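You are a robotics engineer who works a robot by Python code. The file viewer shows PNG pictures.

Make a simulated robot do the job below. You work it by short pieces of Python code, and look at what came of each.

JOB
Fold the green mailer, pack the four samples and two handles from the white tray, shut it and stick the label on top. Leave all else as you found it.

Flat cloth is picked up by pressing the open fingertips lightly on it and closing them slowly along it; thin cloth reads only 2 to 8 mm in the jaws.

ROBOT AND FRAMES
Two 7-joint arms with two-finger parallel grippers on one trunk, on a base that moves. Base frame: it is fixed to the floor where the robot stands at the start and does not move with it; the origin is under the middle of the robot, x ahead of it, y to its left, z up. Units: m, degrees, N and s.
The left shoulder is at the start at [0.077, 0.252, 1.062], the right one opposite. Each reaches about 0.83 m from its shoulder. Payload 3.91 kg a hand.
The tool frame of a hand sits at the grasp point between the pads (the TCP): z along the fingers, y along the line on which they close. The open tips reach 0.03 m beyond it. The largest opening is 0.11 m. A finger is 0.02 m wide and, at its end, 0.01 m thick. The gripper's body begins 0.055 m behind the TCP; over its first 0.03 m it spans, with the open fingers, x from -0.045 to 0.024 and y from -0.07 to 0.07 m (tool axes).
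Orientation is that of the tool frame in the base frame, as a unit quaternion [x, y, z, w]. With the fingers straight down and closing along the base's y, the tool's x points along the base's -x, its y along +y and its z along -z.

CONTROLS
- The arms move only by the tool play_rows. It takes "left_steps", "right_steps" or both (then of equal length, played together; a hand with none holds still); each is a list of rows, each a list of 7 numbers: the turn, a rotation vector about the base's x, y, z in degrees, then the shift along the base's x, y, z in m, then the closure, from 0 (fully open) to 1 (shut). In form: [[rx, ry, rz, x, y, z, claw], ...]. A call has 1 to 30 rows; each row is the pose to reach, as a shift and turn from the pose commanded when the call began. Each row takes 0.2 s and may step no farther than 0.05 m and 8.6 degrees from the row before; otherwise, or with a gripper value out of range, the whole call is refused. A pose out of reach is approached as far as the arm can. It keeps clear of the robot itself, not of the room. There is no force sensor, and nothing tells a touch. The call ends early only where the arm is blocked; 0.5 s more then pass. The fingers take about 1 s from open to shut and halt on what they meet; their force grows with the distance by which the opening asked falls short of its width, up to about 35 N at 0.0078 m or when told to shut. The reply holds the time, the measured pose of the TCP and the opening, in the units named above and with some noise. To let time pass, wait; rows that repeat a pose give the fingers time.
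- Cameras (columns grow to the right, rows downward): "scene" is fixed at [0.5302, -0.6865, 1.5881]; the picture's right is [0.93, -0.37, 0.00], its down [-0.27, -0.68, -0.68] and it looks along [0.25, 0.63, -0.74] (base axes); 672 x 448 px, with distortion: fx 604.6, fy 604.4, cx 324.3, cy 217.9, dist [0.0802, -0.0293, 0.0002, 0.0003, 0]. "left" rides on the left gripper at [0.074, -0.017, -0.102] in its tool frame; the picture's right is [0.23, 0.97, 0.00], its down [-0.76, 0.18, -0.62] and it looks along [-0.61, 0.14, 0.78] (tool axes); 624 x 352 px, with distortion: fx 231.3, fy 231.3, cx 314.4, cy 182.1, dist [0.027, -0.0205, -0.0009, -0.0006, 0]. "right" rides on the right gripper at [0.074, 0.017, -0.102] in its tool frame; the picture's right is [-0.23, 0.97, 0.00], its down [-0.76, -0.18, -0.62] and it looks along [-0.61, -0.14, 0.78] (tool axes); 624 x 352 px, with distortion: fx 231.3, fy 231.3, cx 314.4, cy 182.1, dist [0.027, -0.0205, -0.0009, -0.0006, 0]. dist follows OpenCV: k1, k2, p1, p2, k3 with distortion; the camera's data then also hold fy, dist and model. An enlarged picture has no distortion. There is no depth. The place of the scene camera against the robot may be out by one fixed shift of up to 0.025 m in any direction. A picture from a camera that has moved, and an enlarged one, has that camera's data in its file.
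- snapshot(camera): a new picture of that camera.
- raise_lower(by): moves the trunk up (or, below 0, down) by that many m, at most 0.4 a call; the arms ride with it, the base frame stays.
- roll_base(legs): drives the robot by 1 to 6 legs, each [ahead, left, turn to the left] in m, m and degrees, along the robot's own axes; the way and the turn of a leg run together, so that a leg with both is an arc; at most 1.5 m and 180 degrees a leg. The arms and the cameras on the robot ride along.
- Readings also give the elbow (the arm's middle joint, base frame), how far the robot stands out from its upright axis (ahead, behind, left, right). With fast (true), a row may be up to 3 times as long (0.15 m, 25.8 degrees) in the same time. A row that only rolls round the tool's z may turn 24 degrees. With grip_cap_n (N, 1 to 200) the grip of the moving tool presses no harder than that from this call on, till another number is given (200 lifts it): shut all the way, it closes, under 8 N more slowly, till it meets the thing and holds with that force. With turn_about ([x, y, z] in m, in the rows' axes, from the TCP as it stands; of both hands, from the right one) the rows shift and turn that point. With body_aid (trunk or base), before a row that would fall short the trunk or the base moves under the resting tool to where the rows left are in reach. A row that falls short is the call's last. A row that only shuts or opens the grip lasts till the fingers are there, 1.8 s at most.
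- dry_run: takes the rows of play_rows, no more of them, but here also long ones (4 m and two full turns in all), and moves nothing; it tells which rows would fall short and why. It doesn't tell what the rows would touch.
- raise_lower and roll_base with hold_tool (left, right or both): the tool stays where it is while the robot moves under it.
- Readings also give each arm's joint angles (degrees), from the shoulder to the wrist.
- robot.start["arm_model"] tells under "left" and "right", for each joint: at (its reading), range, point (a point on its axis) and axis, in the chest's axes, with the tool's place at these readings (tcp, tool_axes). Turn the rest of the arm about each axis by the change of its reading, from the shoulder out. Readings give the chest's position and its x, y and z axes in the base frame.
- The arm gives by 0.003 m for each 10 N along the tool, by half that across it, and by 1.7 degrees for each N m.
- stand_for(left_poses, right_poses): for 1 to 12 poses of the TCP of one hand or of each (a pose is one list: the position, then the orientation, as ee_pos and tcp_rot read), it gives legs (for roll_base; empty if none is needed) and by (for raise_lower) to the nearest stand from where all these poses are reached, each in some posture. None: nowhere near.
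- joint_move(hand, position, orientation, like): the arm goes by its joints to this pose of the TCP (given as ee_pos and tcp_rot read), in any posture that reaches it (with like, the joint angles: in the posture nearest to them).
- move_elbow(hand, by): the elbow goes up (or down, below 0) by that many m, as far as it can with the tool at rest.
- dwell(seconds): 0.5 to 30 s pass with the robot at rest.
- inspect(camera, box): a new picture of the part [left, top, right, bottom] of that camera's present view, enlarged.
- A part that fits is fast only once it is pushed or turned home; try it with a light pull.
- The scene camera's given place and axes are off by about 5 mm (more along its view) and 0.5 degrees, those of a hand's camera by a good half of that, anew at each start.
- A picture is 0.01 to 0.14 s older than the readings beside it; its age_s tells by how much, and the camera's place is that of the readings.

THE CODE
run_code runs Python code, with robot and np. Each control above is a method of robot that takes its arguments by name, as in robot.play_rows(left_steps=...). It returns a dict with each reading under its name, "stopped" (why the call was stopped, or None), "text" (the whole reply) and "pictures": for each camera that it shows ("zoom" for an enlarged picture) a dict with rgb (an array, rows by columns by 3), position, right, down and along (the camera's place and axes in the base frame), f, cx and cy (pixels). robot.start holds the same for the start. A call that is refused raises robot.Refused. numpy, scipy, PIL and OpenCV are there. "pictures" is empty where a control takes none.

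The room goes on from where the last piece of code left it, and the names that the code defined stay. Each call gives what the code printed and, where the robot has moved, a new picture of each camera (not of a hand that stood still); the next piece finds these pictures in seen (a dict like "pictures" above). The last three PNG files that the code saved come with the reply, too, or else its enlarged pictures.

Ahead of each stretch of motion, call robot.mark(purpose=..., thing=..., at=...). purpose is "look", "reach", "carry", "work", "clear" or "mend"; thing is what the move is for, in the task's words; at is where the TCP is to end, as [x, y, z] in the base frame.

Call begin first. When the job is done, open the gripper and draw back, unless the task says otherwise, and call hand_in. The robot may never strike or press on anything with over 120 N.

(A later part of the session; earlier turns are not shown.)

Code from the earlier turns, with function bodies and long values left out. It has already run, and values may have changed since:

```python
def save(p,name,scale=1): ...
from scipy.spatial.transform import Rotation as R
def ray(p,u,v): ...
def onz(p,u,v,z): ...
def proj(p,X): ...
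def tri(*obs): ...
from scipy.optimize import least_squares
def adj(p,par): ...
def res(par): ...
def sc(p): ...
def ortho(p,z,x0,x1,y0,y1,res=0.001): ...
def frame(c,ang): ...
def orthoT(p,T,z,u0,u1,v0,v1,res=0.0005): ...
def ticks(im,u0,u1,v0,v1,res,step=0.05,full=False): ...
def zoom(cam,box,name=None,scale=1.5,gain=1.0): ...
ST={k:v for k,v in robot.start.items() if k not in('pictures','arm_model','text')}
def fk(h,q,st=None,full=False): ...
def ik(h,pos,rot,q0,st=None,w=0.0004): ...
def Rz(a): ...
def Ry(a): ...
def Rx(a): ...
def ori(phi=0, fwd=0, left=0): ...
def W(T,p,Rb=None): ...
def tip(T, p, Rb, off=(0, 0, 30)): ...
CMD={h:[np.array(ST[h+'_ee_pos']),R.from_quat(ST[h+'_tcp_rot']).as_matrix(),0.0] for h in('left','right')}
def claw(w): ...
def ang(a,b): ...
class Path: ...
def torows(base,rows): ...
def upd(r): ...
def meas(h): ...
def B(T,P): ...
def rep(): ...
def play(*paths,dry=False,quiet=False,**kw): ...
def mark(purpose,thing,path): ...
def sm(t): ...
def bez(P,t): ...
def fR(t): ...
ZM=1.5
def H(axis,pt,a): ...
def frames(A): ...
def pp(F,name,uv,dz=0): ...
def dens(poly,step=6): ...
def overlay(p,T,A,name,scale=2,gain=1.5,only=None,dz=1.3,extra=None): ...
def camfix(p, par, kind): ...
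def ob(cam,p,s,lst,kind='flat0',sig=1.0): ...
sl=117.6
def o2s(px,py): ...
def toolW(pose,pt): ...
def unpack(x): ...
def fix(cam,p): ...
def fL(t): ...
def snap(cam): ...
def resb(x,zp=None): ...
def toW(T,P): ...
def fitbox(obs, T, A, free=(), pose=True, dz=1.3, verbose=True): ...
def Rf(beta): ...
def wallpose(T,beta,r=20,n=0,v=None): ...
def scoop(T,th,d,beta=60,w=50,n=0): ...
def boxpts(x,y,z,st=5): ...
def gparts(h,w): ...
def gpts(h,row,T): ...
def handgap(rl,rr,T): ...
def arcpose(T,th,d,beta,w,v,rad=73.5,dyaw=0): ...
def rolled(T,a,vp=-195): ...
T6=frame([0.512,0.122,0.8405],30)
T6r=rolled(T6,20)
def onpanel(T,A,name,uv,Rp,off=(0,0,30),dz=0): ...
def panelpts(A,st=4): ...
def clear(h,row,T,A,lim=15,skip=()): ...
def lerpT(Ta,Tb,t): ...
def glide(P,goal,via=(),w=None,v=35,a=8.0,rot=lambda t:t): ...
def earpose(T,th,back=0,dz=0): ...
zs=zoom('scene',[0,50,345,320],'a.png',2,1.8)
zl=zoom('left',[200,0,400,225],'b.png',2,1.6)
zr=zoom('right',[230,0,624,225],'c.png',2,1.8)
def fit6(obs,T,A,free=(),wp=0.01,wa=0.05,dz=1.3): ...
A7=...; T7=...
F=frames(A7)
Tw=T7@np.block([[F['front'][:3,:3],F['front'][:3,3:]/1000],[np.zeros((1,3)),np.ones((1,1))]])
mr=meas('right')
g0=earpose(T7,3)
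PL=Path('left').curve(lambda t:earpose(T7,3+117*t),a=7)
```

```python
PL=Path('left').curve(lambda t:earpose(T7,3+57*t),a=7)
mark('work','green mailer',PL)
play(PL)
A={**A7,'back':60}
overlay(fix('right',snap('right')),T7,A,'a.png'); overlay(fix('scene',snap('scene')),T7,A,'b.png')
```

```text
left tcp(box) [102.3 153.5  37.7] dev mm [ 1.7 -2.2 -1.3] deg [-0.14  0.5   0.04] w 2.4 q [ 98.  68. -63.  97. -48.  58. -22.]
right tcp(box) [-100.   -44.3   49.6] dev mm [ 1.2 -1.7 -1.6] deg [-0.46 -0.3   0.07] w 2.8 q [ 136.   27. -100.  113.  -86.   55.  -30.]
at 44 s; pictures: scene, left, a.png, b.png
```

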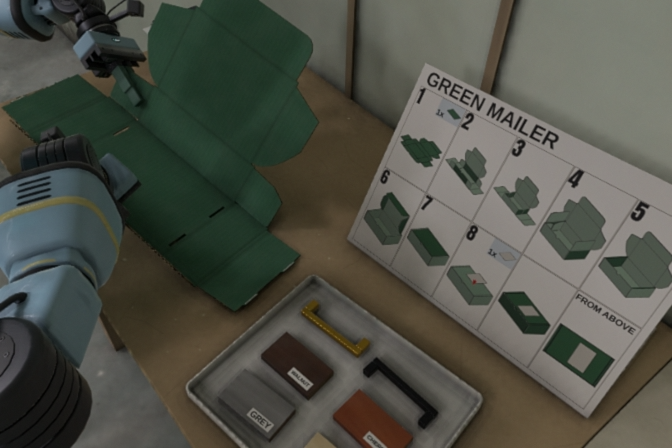

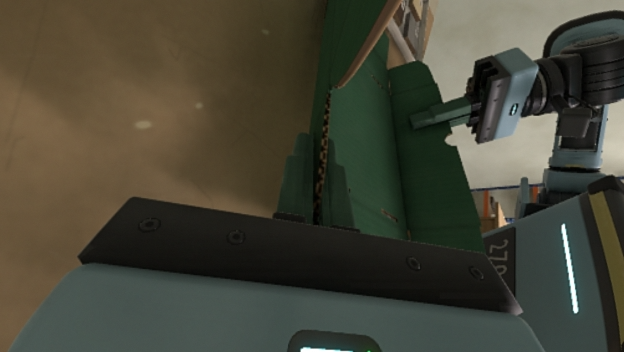

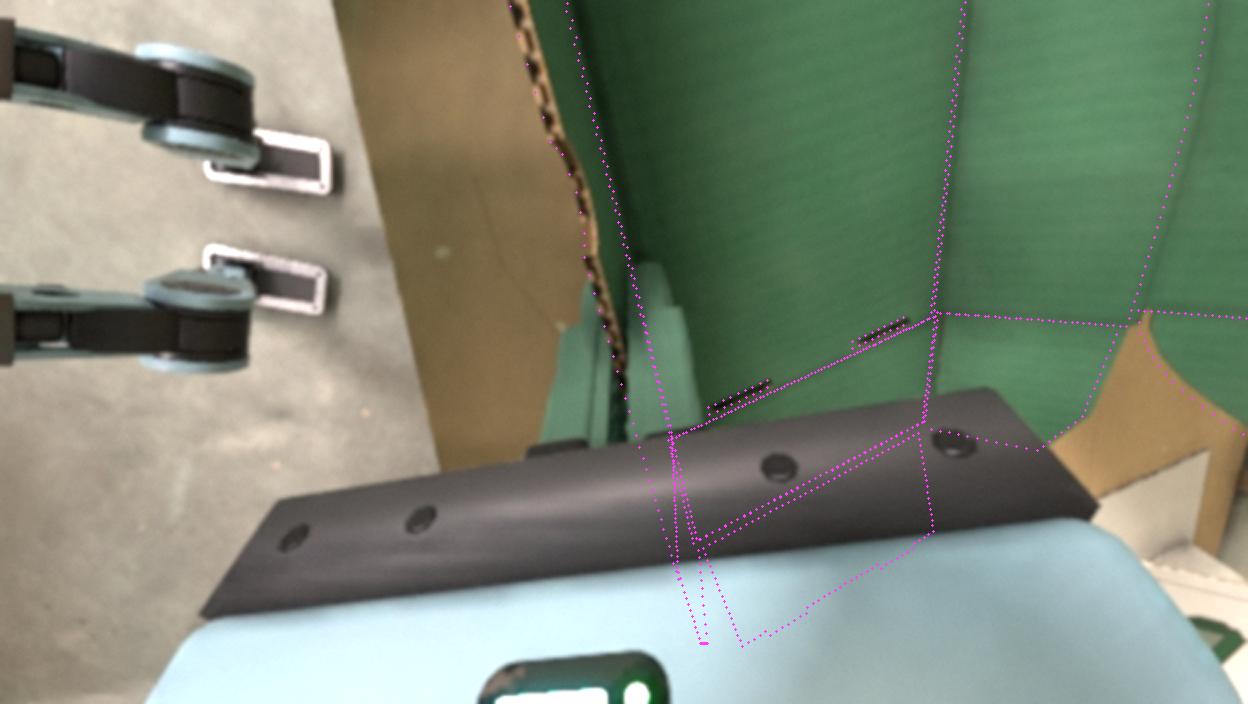

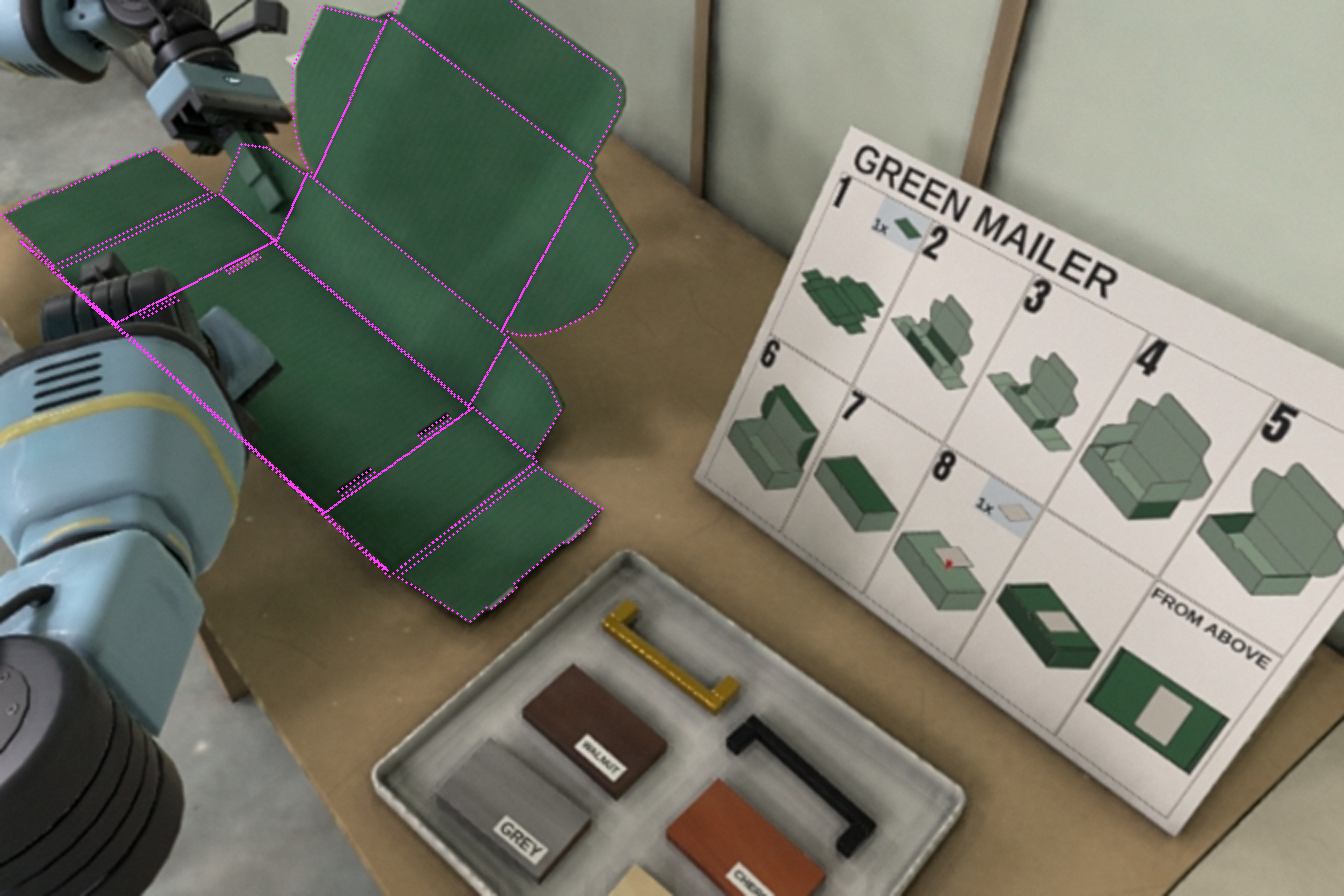

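```python
rowR=tuple(CMD['right'])
for th in(110,120,125,130):
    A={**A7,'back':th}; print(th,clear('left',(*earpose(T7,th),1),T7,A,12,skip=[('fing','ebL'),('fing','back')]),clear('right',rowR,T7,A,30,skip=[('fing','front'),('fing','base')]))
PL=Path('left').curve(lambda t:earpose(T7,60+60*t),a=7).wait(1)
play(PL)
zs120=snap('scene'); zr120=snap('right')
PL=Path('left').to(earpose(T7,113),n=1).to(earpose(T7,106),w=20,n=1).to(earpose(T7,100),w=45,n=1).to(earpose(T7,96),w=64,n=1)
play(PL)
A={**A7,'back':90}
overlay(fix('right',snap('right')),T7,A,'a.png'); overlay(fix('scene',snap('scene')),T7,A,'b.png'); overlay(fix('scene',zs120),T7,{**A7,'back':120},'c.png')
```

```text
110 {'body/s2L': 11.7} {}
120 {'body/s2L': 6.3} {}
125 {'body/s1L': 11.9, 'body/s2L': 1.4} {}
130 {'fing/sideL': 11.7, 'body/s1L': 9.4, 'body/s2L': 1.3} {'body/lid': 25.8, 'body/tuck': 21.4, 'cam/tuck': 29.3, 'wrist/tuck': 6.9}
left tcp(box) [ 58.6 155.2  39.3] dev mm [ 1.2 -0.4  0.4] deg [-0.25  0.14  0.11] w 2.4 q [ 93.  78. -61. 122. -80.  35. -46.]
right tcp(box) [-100.9  -43.8   51.2] dev mm [ 0.4 -1.2 -0.1] deg [-0.18 -0.37  0.25] w 2.8 q [136.  27. -99. 113. -86.  55. -31.]
left tcp(box) [ 73.8 153.9  42.9] dev mm [-0.7 -1.7 -1.6] deg [-0.35  0.16 -0.01] w 64.1 q [ 99.  74. -63. 112. -64.  45. -38.]
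right tcp(box) [-99.6 -43.   50.2] dev mm [ 1.7 -0.3 -1. ] deg [-0.36 -0.67  0.05] w 2.8 q [136.  27. -99. 113. -86.  55. -30.]
at 48 s; pictures: scene, left, a.png, b.png, c.png
```

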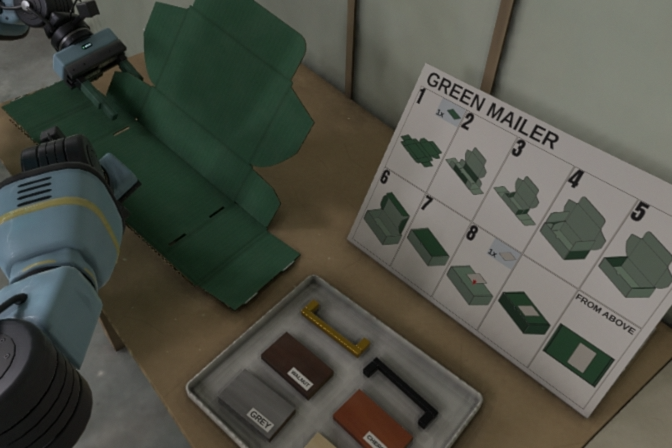

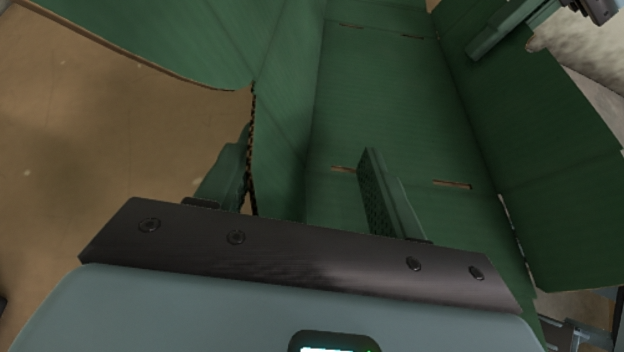

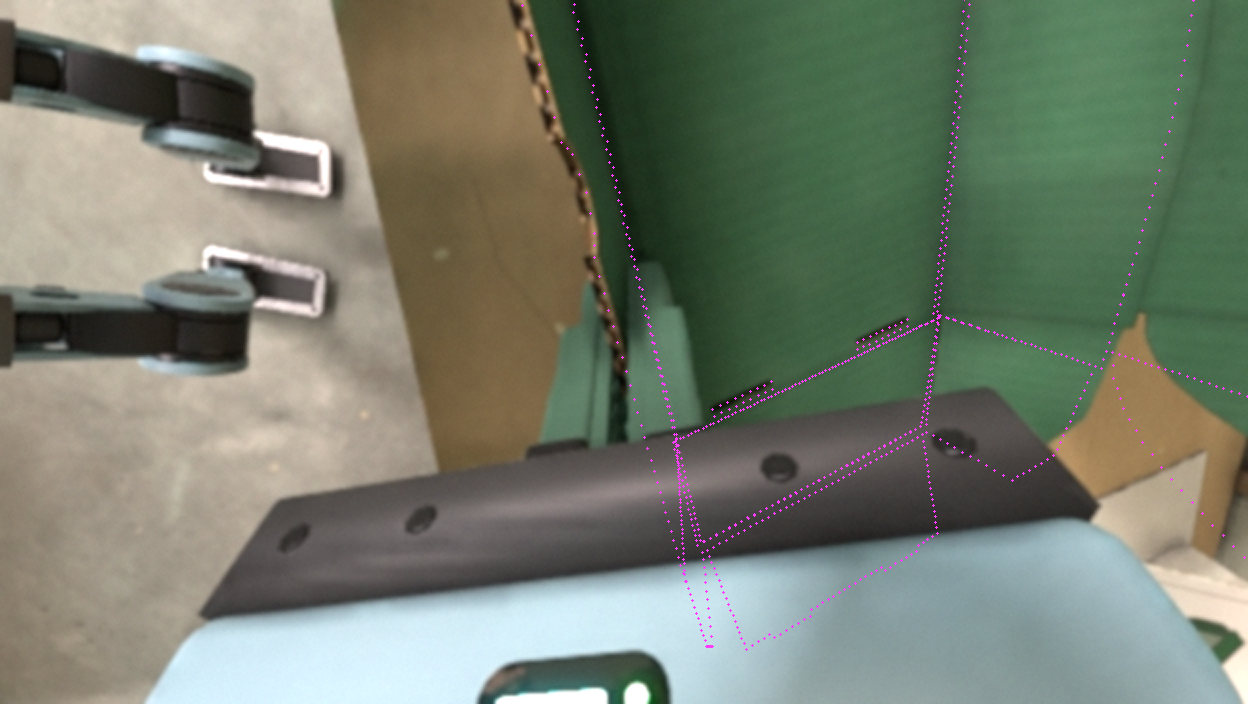

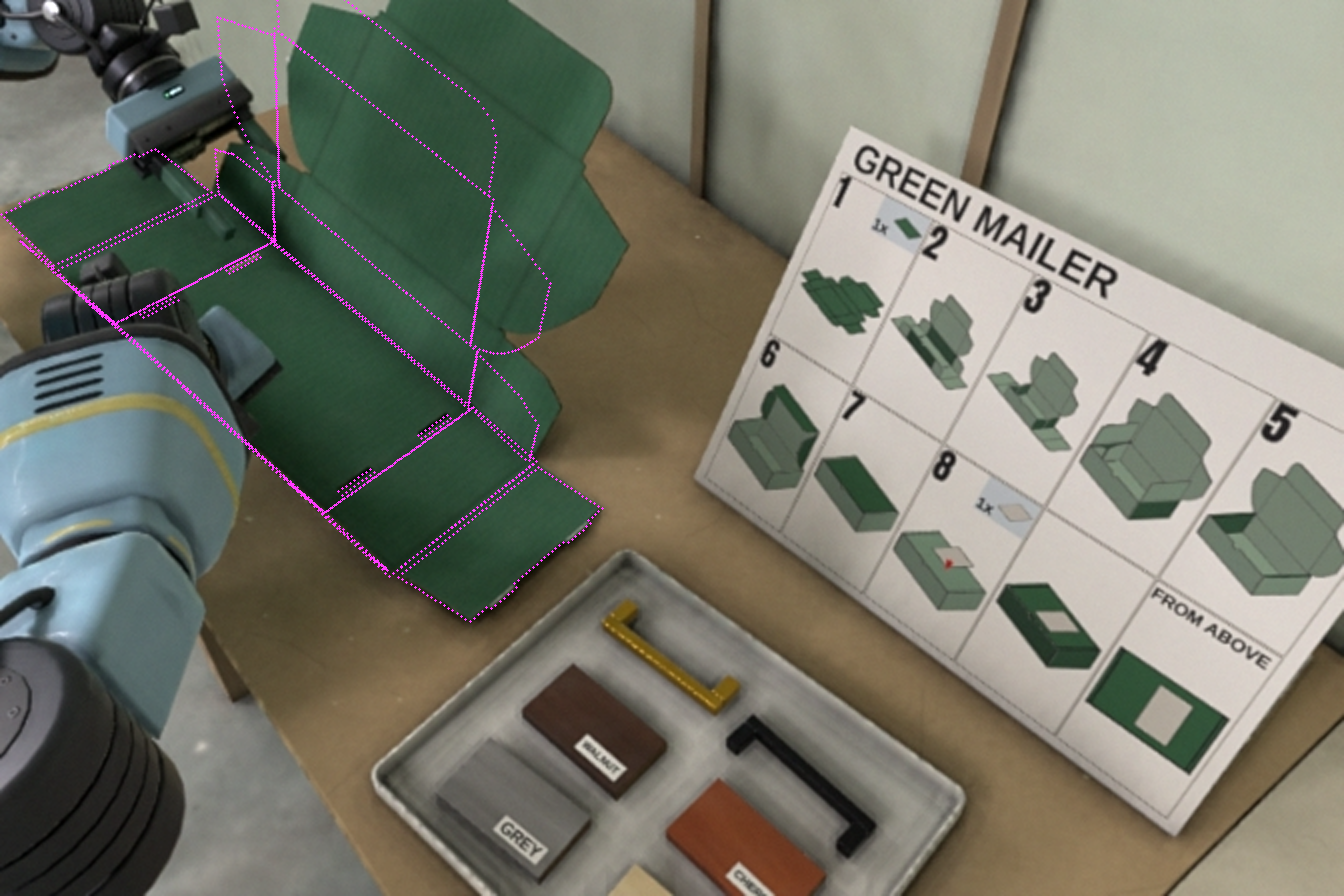

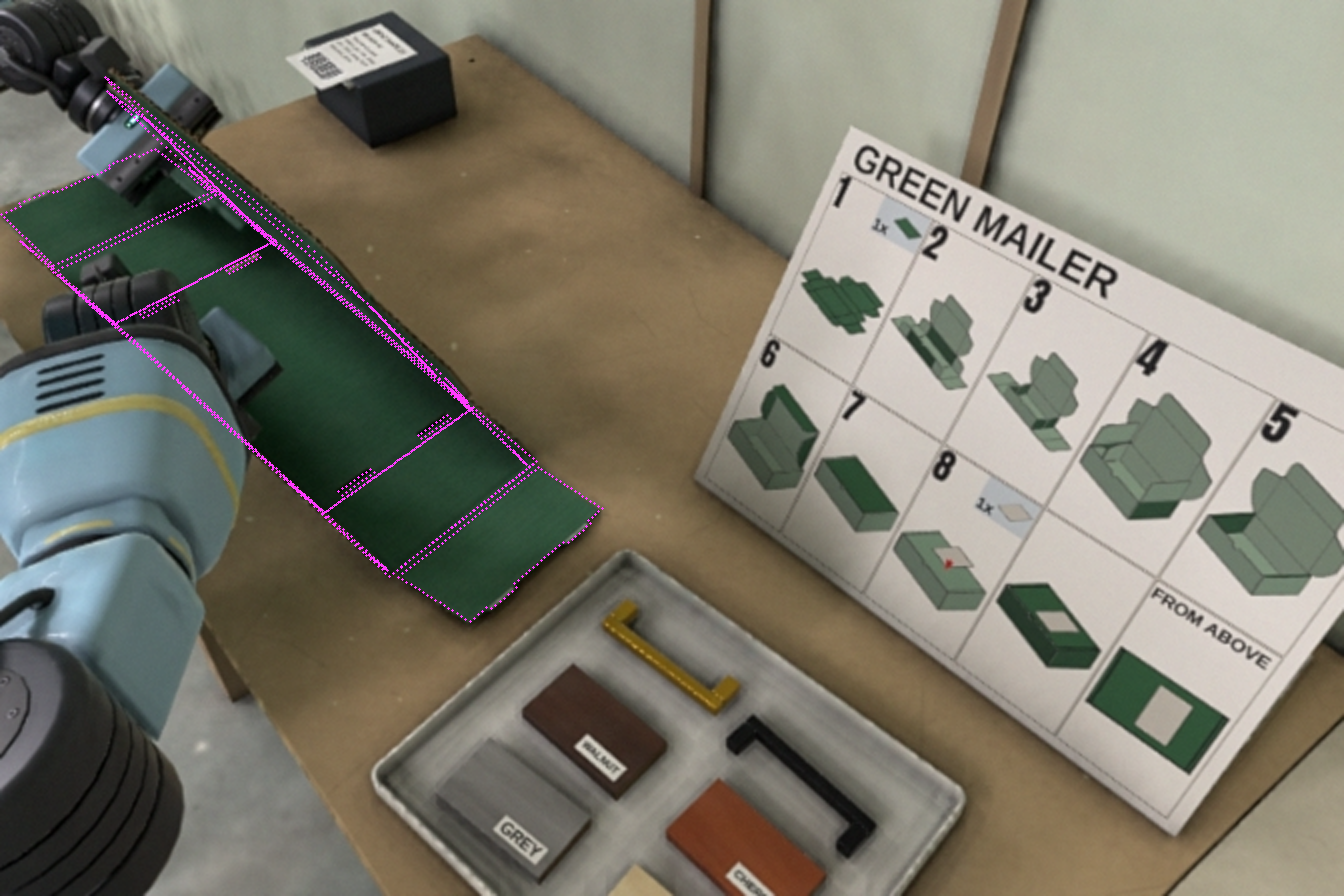

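```python
zs=zoom('scene',[60,0,345,230],'a.png',2,1.8)
zl=zoom('left',[130,0,560,240],'b.png',2,1.6)
```

```text
at 48 s; pictures: a.png, b.png
```

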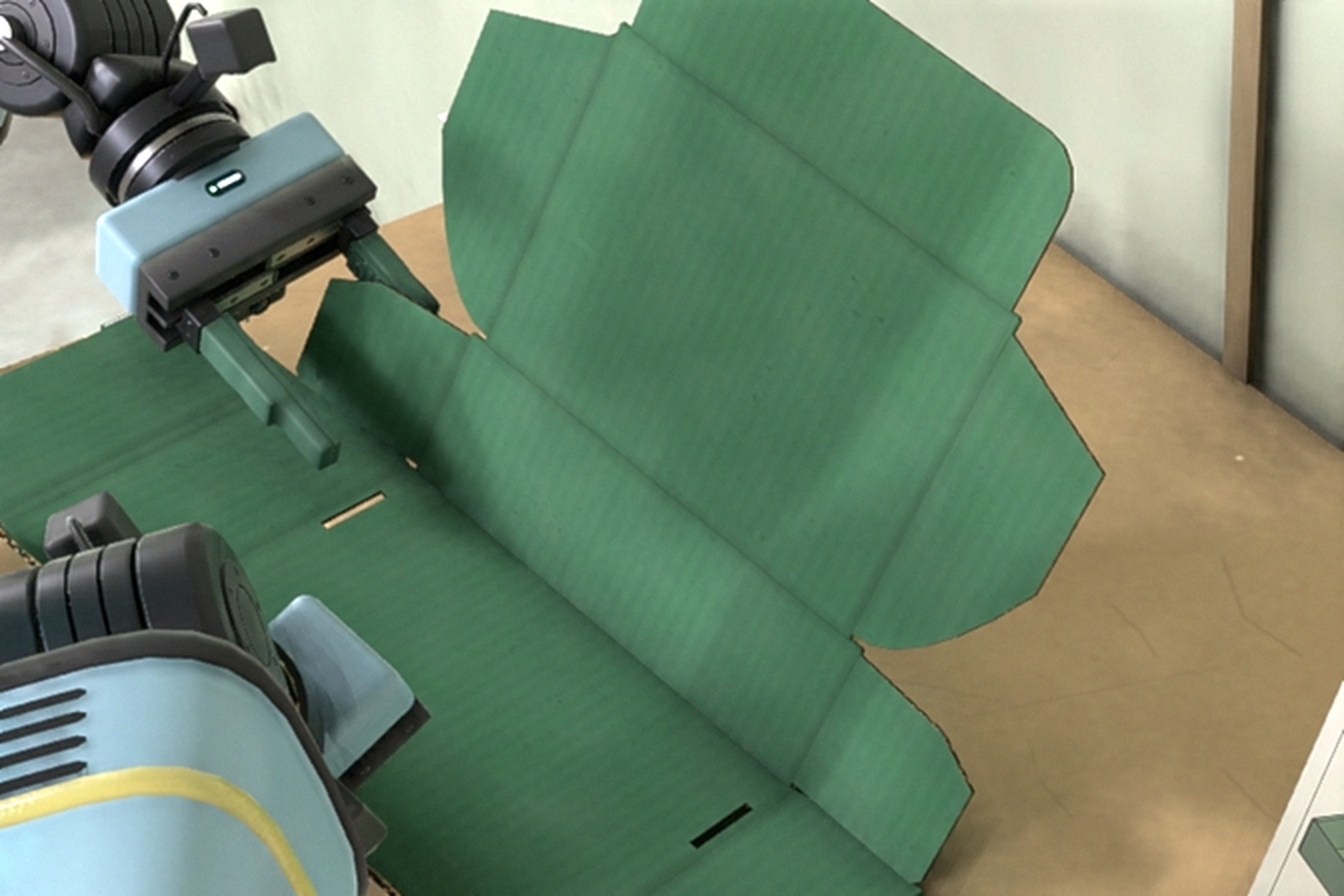

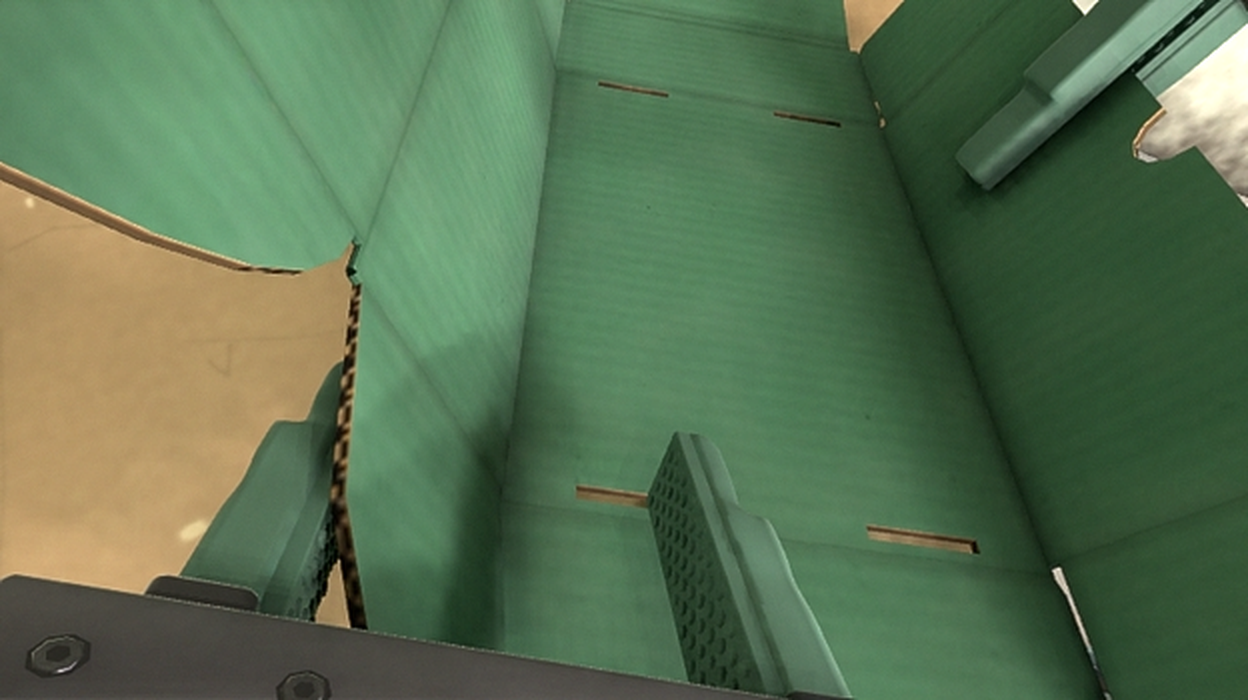

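```python
T8,A8=fit6([(fix('scene',zs),2,[('base',(58,-sl),(750,806)),('base',(25.5,-sl),(693,846)),('base',(58,sl),(383,495)),('base',(25.5,sl),(324,527)),('wingR',(277,-176.5),(1102,473)),('wingR',(220,-176.5),(1035,594)),('ebR',(133.5,-195.5),(971,791)),('ebL',(133.5,195.5),(331,280)),('ebL',(146.5,170),(377,283)),('wingL',(277,176.5),(490,11)),('lid',(306,112.5),(626,24)),('lid',(306,-112.5),(1017,318)),('lid',(154,112.5),(488,340)),('lid',(154,-112.5),(851,637))]),
(fix('left',zl),2,[('base',(58,sl),(577,492)),('base',(-25.5,sl),(867,531)),('base',(-58,sl),(977,547)),('base',(58,-sl),(599,85)),('base',(25.5,-sl),(668,95)),('base',(-25.5,-sl),(775,114)),('base',(-58,-sl),(840,124)),('ebL',(146.5,170),(347,492)),('ebL',(150,120.5),(361,286)),('front',(-152.5,11),(1195,147))])],T7,{**A7,'back':62,'ebL':15},free=('front','back','lid','ebL','ebR','wingL','wingR'))
TB=T8
```

```text
pos [0.5277 0.1038 0.8871] yaw,pitch,roll [28.9  3.7 12.6] {'front': 66.2, 'back': 61.8, 'lid': -0.2, 'ebL': 9.1, 'ebR': 2.2, 'wingL': 1.5, 'wingR': 2.8}
res [ 1.2  0.2  1.7  0.3  0.6 -0.3  0.4 -0.1  0.3  0.1 -0.3 -0.2  0.2  0.9 -0.7  0.   3.2  1.2  0.1 -0.5 -1.7  0.4  1.5  0.5 -0.2  0.1  0.6 -1.1  0.3  1.1  0.4
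  2.  -0.1  1.6  0.3 -1.1  0.1  0.  -0.4 -0.   0.3  0.9  0.2  0.7 -0.2 -2.4  0.6 -0.5]
at 48 s; pictures: none, as the robot has not moved
```

```python
def about(T,pt,axis,a,pose):
    c=W(T,pt); Rm=R.from_rotvec(T[:3,:3]@np.array(axis,float)*np.radians(a)).as_matrix(); return c+Rm@(pose[0]-c),Rm@pose[1]
Rg=(CMD['right'][0].copy(),CMD['right'][1].copy())
def Rbeta(b): return about(T8,[-79,0,ZM],[0,1,0],b-66.2,Rg)
for b,th in[(50,140),(45,145),(42,148)]:
    A={**A8,'front':b,'back':th,'ebL':0}; q,e,er=ik('right',*Rbeta(b),ST['right_joint angles']); ql,el,erl=ik('left',*earpose(T8,th),ST['left_joint angles'])
    print(b,th,q.round(),round(e,4),ql.round(),round(el,4),clear('left',(*earpose(T8,th),1),T8,A,12,skip=[('fing','ebL'),('fing','back')]),clear('right',(*Rbeta(b),1),T8,A,30,skip=[('fing','front'),('fing','base')]),round(handgap((*earpose(T8,th),1),(*Rbeta(b),1),T8)))
PL=Path('left').to(earpose(T8,80),w=28,n=2).to(earpose(T8,78),w=0,n=2).wait(1).curve(lambda t:earpose(T8,78+68*t),a=7.5)
PR=Path('right').wait(6).curve(lambda t:Rbeta(66.2-21*t),n=5)
r=play(PL,PR,dry=True)
```

```text
50 140 [ 121.   33.  -87.  126. -117.   61.  -16.] 0.0 [ 92.  82. -64. 129. -95.  25. -52.] 0.0 {'fing/base': 10.9, 'fing/sideL': 7.6, 'body/sideL': 7.9, 'body/s1L': 2.7, 'body/s2L': 0.6, 'wrist/s2L': 11.6} {'body/lid': 26.2, 'body/tuck': 17.7, 'wrist/tuck': 21.7} 200
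45 145 [ 118.   34.  -86.  130. -126.   62.  -12.] 0.0 [  90.   83.  -64.  130. -100.   22.  -53.] 0.0 {'fing/base': 9.6, 'fing/sideL': 5.6, 'body/sideL': 3.6, 'body/s1L': 1.3, 'body/s2L': 0.6, 'wrist/s2L': 5.9} {'body/lid': 17.0, 'body/tuck': 7.0, 'cam/tuck': 23.1, 'wrist/tuck': 16.7} 202
42 148 [ 115.   34.  -86.  132. -131.   62.  -10.] 0.0 [  89.   83.  -64.  130. -104.   21.  -53.] 0.0 {'fing/base': 8.9, 'fing/sideL': 4.0, 'fing/s1L': 10.9, 'fing/s2L': 10.9, 'body/sideL': 3.0, 'body/s1L': 1.2, 'body/s2L': 0.7, 'wrist/s2L': 2.6} {'body/lid': 11.7, 'body/tuck': 0.6, 'cam/tuck': 17.1, 'wrist/tuck': 12.8} 202
15 rows: every row is in reach
at 48 s; pictures: scene
```

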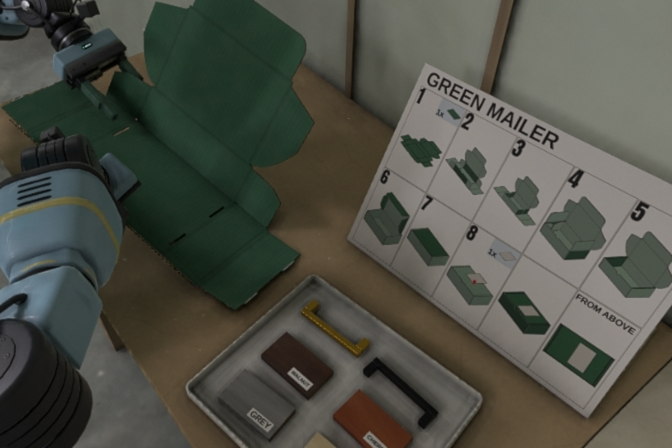

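```python
Re2=Rz(-33)@ori(0,0,-90)
def ear2(T,th): return onpanel(T,{'back':th},'back',(118,139),Re2)
q=ST['left_joint angles']
for th in(66,100,130,146):
    A={**A8,'front':45,'back':th,'ebL':0}; q,el,erl=ik('left',*ear2(T8,th),q); print(th,q.round(),round(el,4),clear('left',(*ear2(T8,th),1),T8,A,14,skip=[('fing','ebL')]),round(handgap((*ear2(T8,th),1),(*Rbeta(45),1),T8)))
PL=Path('left').to(ear2(T8,66),w=36,n=5).to(ear2(T8,66),w=14,n=1).to(ear2(T8,67),w=0,n=1).wait(1)
n0=len(PL.rows); PL.curve(lambda t:ear2(T8,67+79*t),a=7.5)
PR=Path('right').wait(n0+2).curve(lambda t:Rbeta(66.2-21*t),n=5)
r=play(PL,PR,dry=True)
assert r.get('every row is in reach') is not None
mark('work','green mailer',PL)
play(PL,PR)
A={**A8,'front':45,'back':146,'ebL':0}
overlay(fix('left',snap('left')),T8,A,'a.png'); overlay(fix('scene',snap('scene')),T8,A,'b.png')
```

```text
66 [110.  64. -68.  93. -55.  72. -20.] 0.0 {'fing/back': 13.0, 'cam/wingL': 11.8} 244
100 [108.  72. -65. 114. -77.  59. -26.] 0.0 {'fing/back': 13.0, 'cam/wingL': 11.8} 224
130 [ 101.   79.  -64.  131. -105.   46.  -27.] 0.0 {'fing/back': 13.0, 'body/s2L': 14.0, 'cam/wingL': 11.8} 190
146 [  90.   82.  -59.  138. -126.   40.  -26.] 0.0 {'fing/back': 13.0, 'fing/sideL': 8.9, 'body/sideL': 9.5, 'body/s1L': 5.7, 'body/s2L': 0.9, 'cam/wingL': 11.8} 174
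19 rows: every row is in reach
left tcp(box) [ 34.1 161.5  32.7] dev mm [ 1.  -2.1  0.3] deg [-1.04  1.3  -1.28] w 2.2 q [  99.   82.  -69.  137. -123.   37.  -26.]
right tcp(box) [-118.   -43.7   39. ] dev mm [ 1.3 -0.6 -1.8] deg [-1.3  -0.01 -0.24] w 3.6 q [ 134.   32. -102.  130. -125.   51.   -2.]
at 53 s; pictures: scene, right, left, a.png, b.png
```

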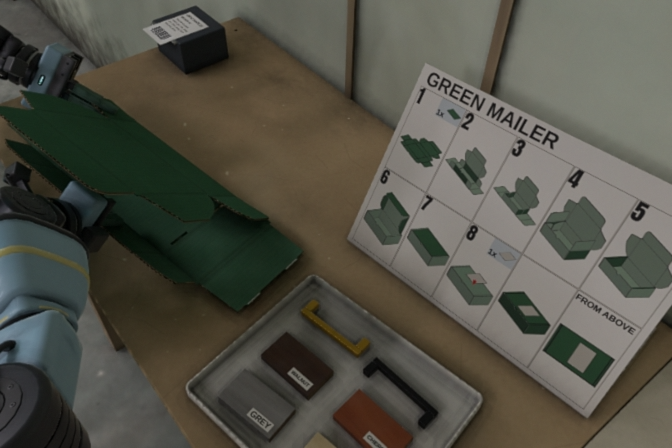

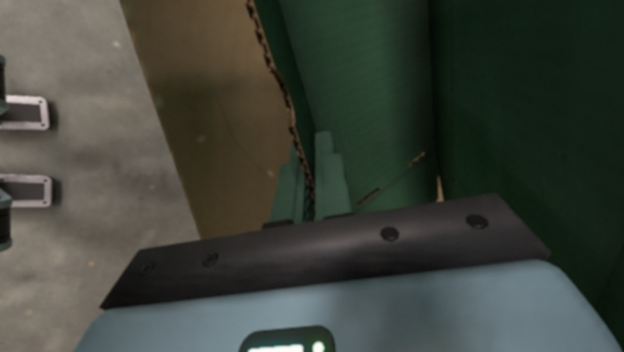

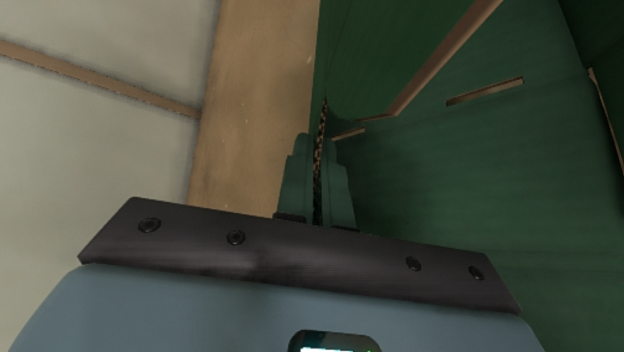

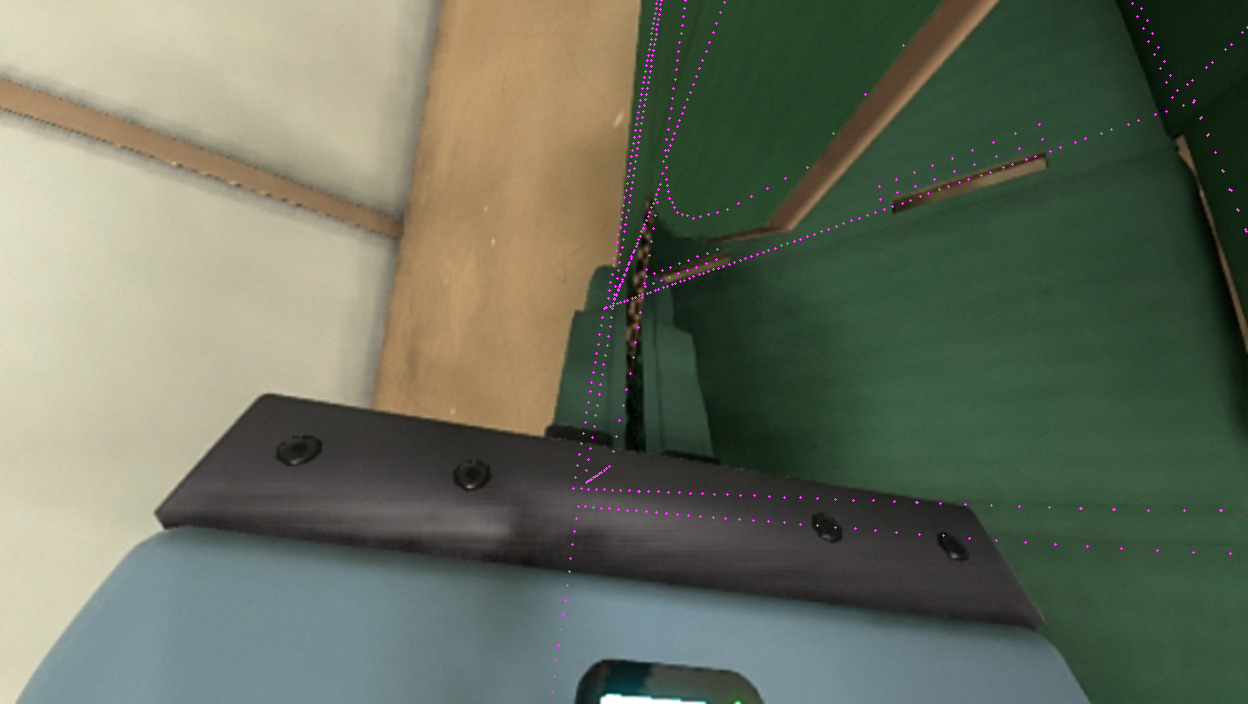

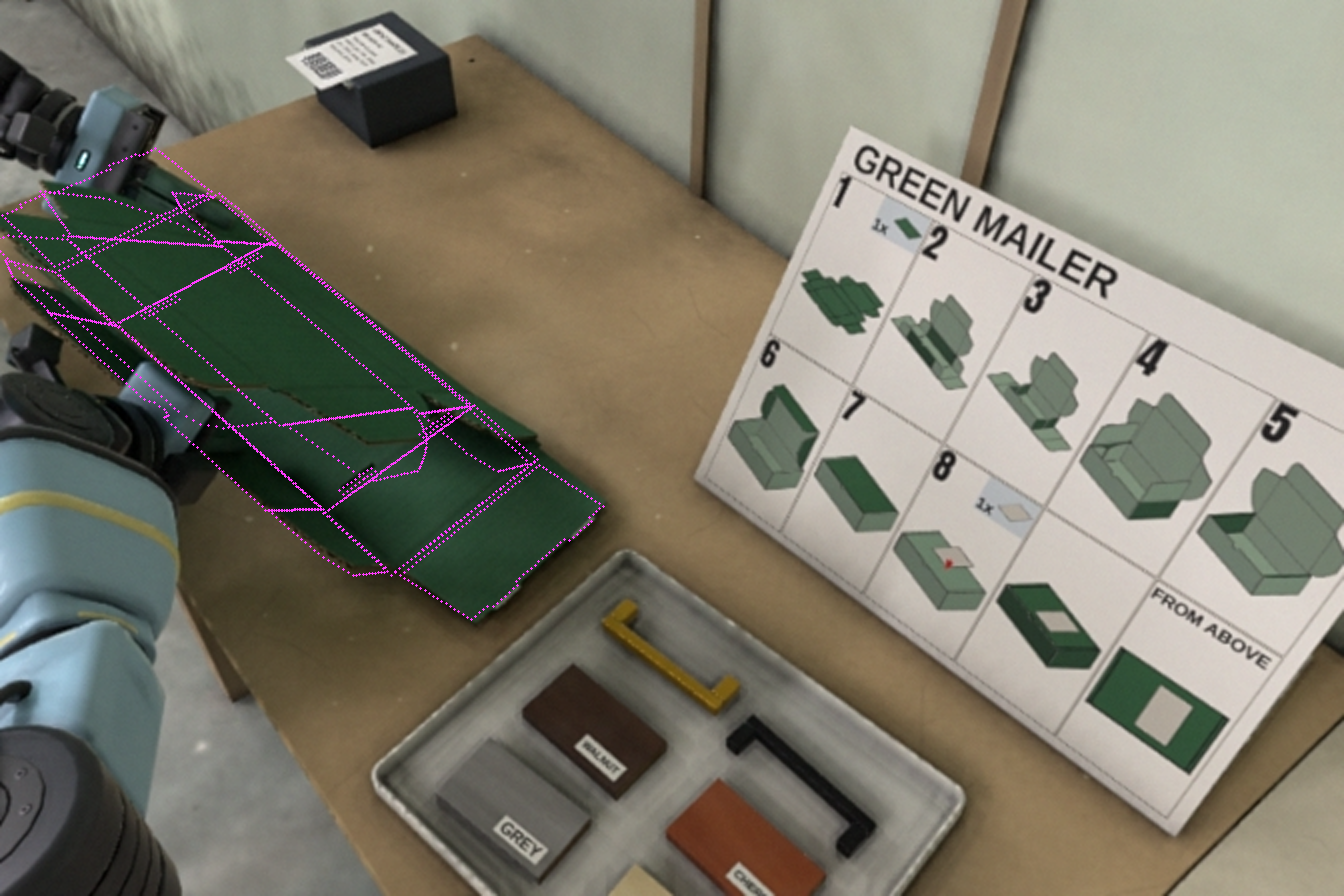

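```python
zs146=zoom('scene',[0,70,320,320],'a.png',2,2.0); zl146=snap('left')
upd(robot.dwell(seconds=3)); rep()
PL=Path('left').curve(lambda t:ear2(T8,146-50*t),a=8).to(ear2(T8,89),w=20,n=1).to(ear2(T8,84),w=45,n=1).to(ear2(T8,80),w=64,n=1)
PR=Path('right').wait(1).curve(lambda t:Rbeta(45.2+21*t),n=5)
mark('clear','green mailer',PL)
play(PL,PR)
zs=zoom('scene',[20,0,345,320],'b.png',2,1.8)
zl=zoom('left',[130,0,560,240],'c.png',2,1.6)
```

```text
left tcp(box) [ 34.6 161.5  32.3] dev mm [ 1.5 -2.1 -0.1] deg [-0.83  1.05 -1.1 ] w 2.1 q [  99.   82.  -69.  137. -124.   37.  -26.]
right tcp(box) [-117.7  -42.3   39.3] dev mm [ 1.7  0.8 -1.6] deg [-1.37  0.   -0.09] w 3.6 q [ 134.   32. -102.  130. -125.   51.   -2.]
left tcp(box) [ 88.7 163.3  54.2] dev mm [ 0.1 -0.2 -1.8] deg [-0.11  0.08 -0.1 ] w 64.5 q [108.  67. -65. 102. -64.  67. -23.]
right tcp(box) [-102.3  -42.7   51.3] dev mm [ 0.3  0.4 -1.5] deg [-0.51 -0.63  0.02] w 2.8 q [ 138.   27. -101.  113.  -85.   54.  -30.]
at 58 s; pictures: scene, right, left, a.png, b.png, c.png
```

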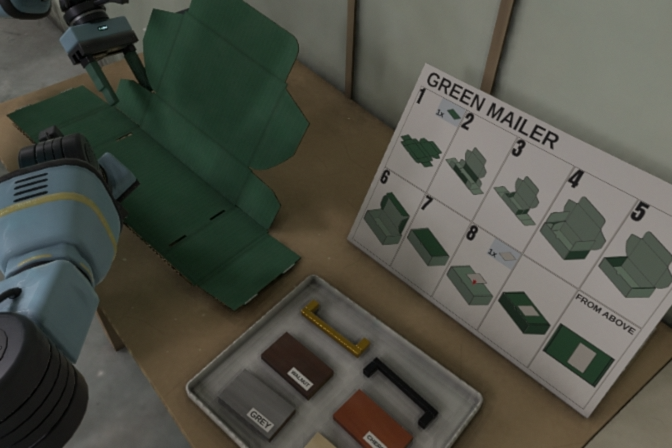

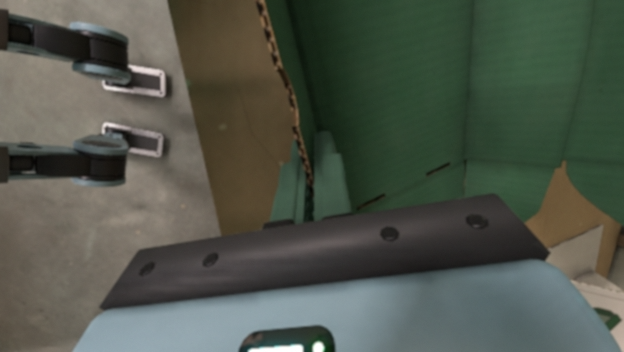

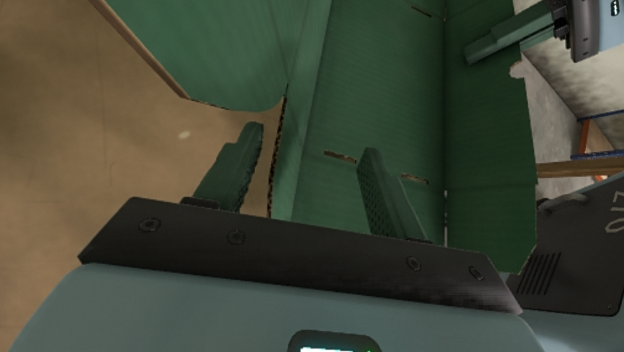

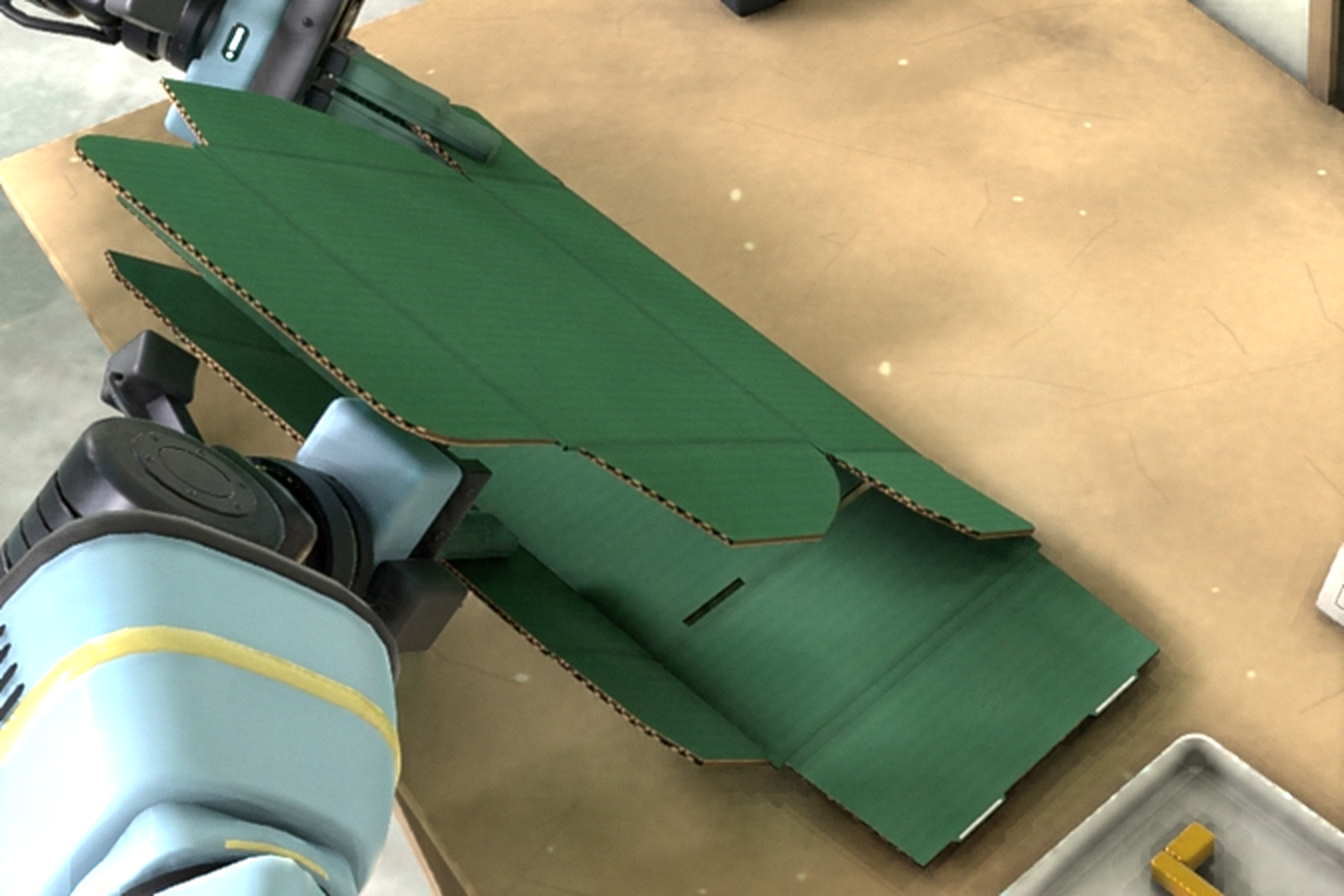

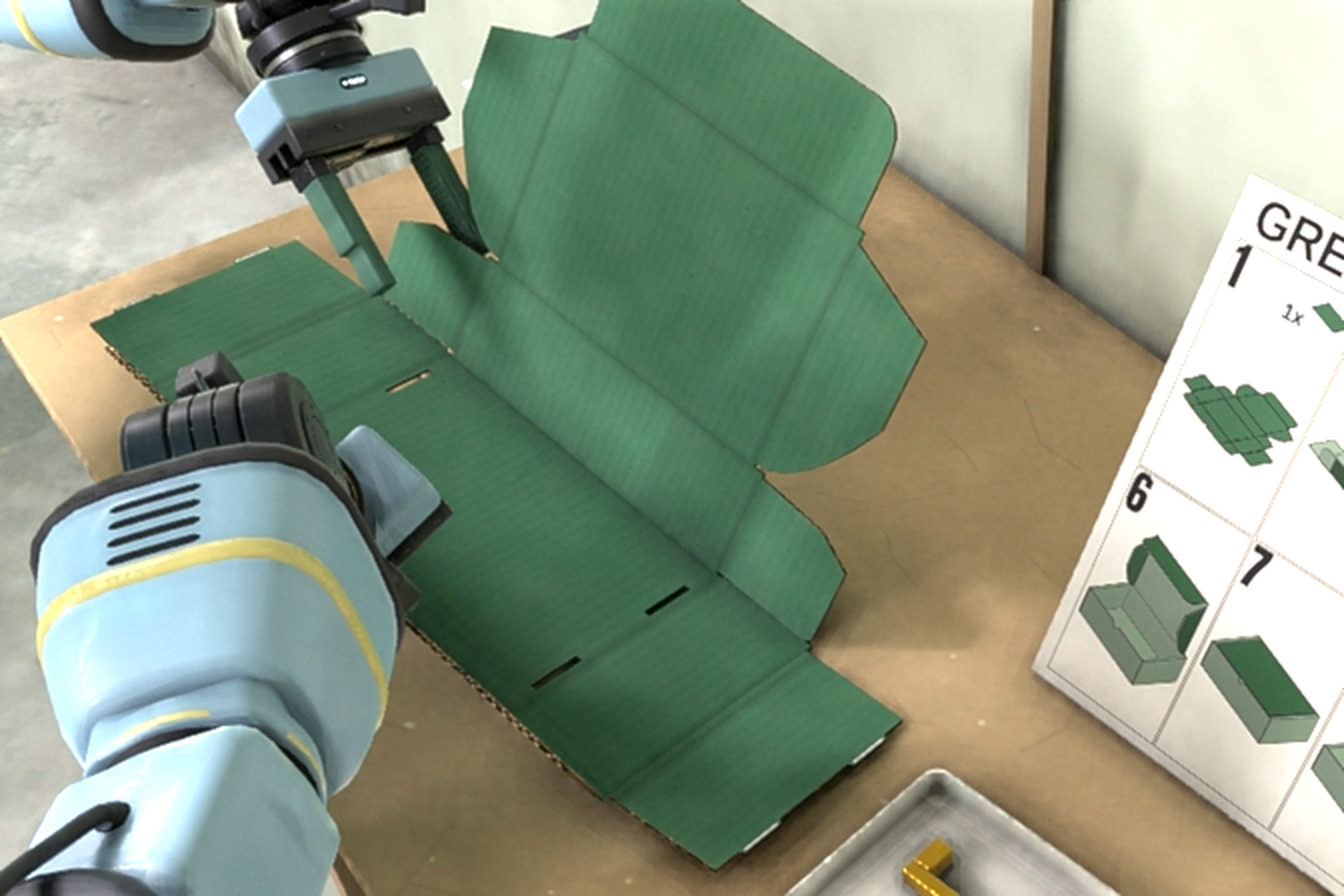

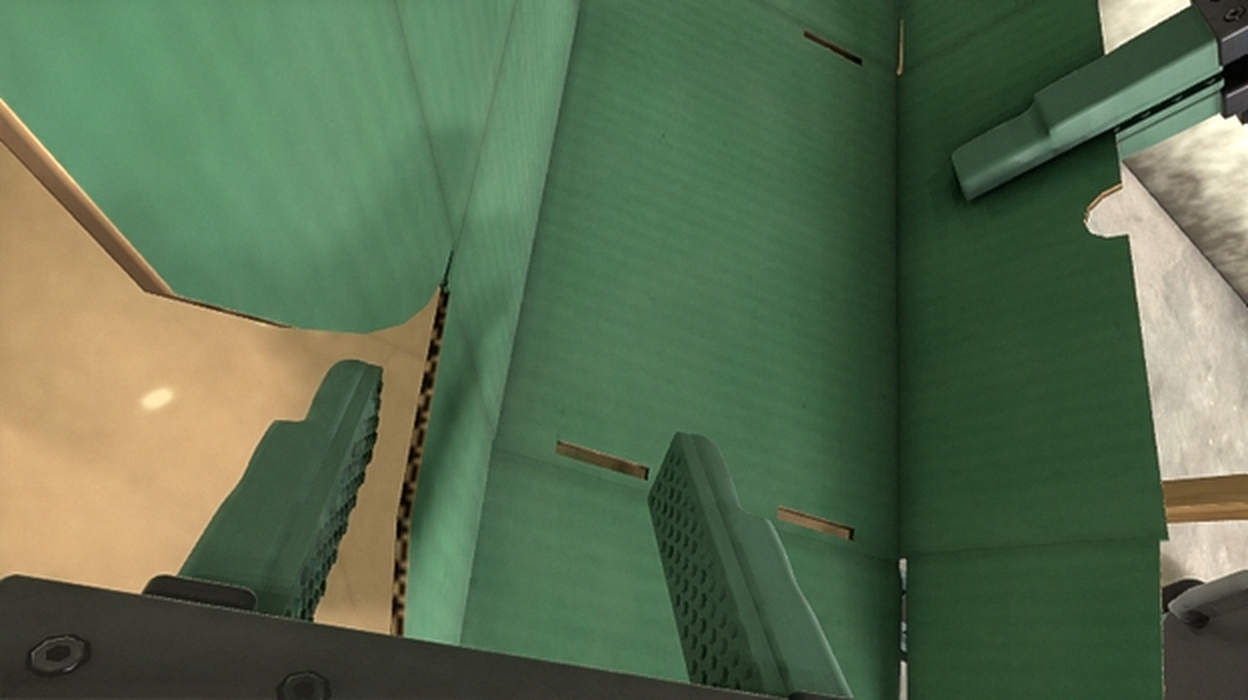

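```python
_,Ax=fit6([(fix('scene',zs146),2,[('base',(-25.5,-sl),(742,580)),('base',(-58,-sl),(686,624)),('wingR',(277,-176.5),(735,541),-1.3),('wingR',(220,-176.5),(821,534),-1.3),('ebR',(133.5,-195.5),(980,535),-1.3),('wingL',(277,176.5),(167,78),-1.3),('lid',(306,-112.5),(566,444),-1.3),('lid',(306,112.5),(207,146),-1.3),('sideR',(-80.5,-197.5),(780,768)),('sideR',(80.5,-197.5),(1040,546)),('efR',(-133.5,-195.5),(703,760)),('efL',(-133.5,195.5),(110,251))]),
 (fix('left',zl146),2,[('base',(-25.5,sl),(893,207)),('base',(-58,sl),(1045,160)),('base',(25.5,sl),(728,258))])],T8,{**A8,'front':45,'back':140},free=('front','back','lid'))
T9,A9=fit6([(fix('scene',zs),2,[('base',(58,-sl),(688,588)),('base',(25.5,-sl),(647,614)),('base',(-25.5,-sl),(578,659)),('base',(-58,-sl),(534,688)),('base',(58,sl),(428,372)),('base',(25.5,sl),(387,391)),('wingR',(277,-176.5),(925,340)),('wingR',(220,-176.5),(884,429)),('ebR',(133.5,-195.5),(845,573)),('ebL',(133.5,195.5),(400,222)),('wingL',(277,176.5),(491,27)),('lid',(306,-112.5),(863,232)),('lid',(154,112.5),(498,259)),('lid',(154,-112.5),(757,465)),('s2L',(73.5,275.3),(298,240)),('s2L',(-73.5,275.3),(91,324)),('s2R',(73.5,-275.3),(902,719)),('s2R',(-73.5,-275.3),(714,867))]),
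(fix('left',zl),2,[('base',(58,sl),(557,447)),('base',(25.5,sl),(648,473)),('base',(-25.5,sl),(778,512)),('base',(-58,sl),(853,534)),('base',(-25.5,-sl),(805,34)),('base',(-58,-sl),(861,62)),('ebL',(150,120.5),(448,292)),('front',(-152.5,11),(1127,237)),('front',(-152.5,120.5),(1166,540)),('wingL',(220,176.5),(172,294))])],T8,{**A8,'back':68,'ebL':0},free=('front','back','lid','ebL','ebR','wingL','wingR','sideL','s1R','sideR'))
TB=T9
```

```text
pos [0.5287 0.1015 0.887 ] yaw,pitch,roll [28.2 -0.2  7.8] {'front': 49.9, 'back': 131.3, 'lid': 12.3}
res [ 0.3  0.5 -0.1  0.4 -0.4 -0.4  3.7 -4.1 -0.5  1.7 -0.2  0.4  0.9  0.7 -3.8 -0.2 -2.3 -0.2  0.4 -0.5 -0.1  0.1 -0.  -0.2 -0.4  0.  -0.4 -0.2  0.6  0.2]
pos [0.5276 0.1016 0.8813] yaw,pitch,roll [28.2  5.6 10.1] {'front': 63.6, 'back': 65.7, 'lid': -0.1, 'ebL': 1.5, 'ebR': -1.1, 'wingL': 2.5, 'wingR': 0.4, 'sideL': -1.6, 's1R': 17.0, 'sideR': -2.9}
res [ 0.2 -0.5  0.3  0.3  1.   0.4  0.3  1.1  1.1 -0.3  0.2  1.   1.   0.8 -0.7  0.5  0.1  0.6  0.1 -0.3 -0.3 -0.6  0.1  0.2  0.2  1.  -1.1 -0.7 -0.8 -0.7 -0.5
  1.2  0.2 -1.4 -0.2  1.5 -0.1  0.4 -0.2  1.2 -0.6  1.1 -0.8  1.4 -0.2 -1.7  0.6 -0.1 -0.  -2.2  1.  -0.1  0.3 -0.2 -0.   0.2]
at 58 s; pictures: none, as the robot has not moved
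```

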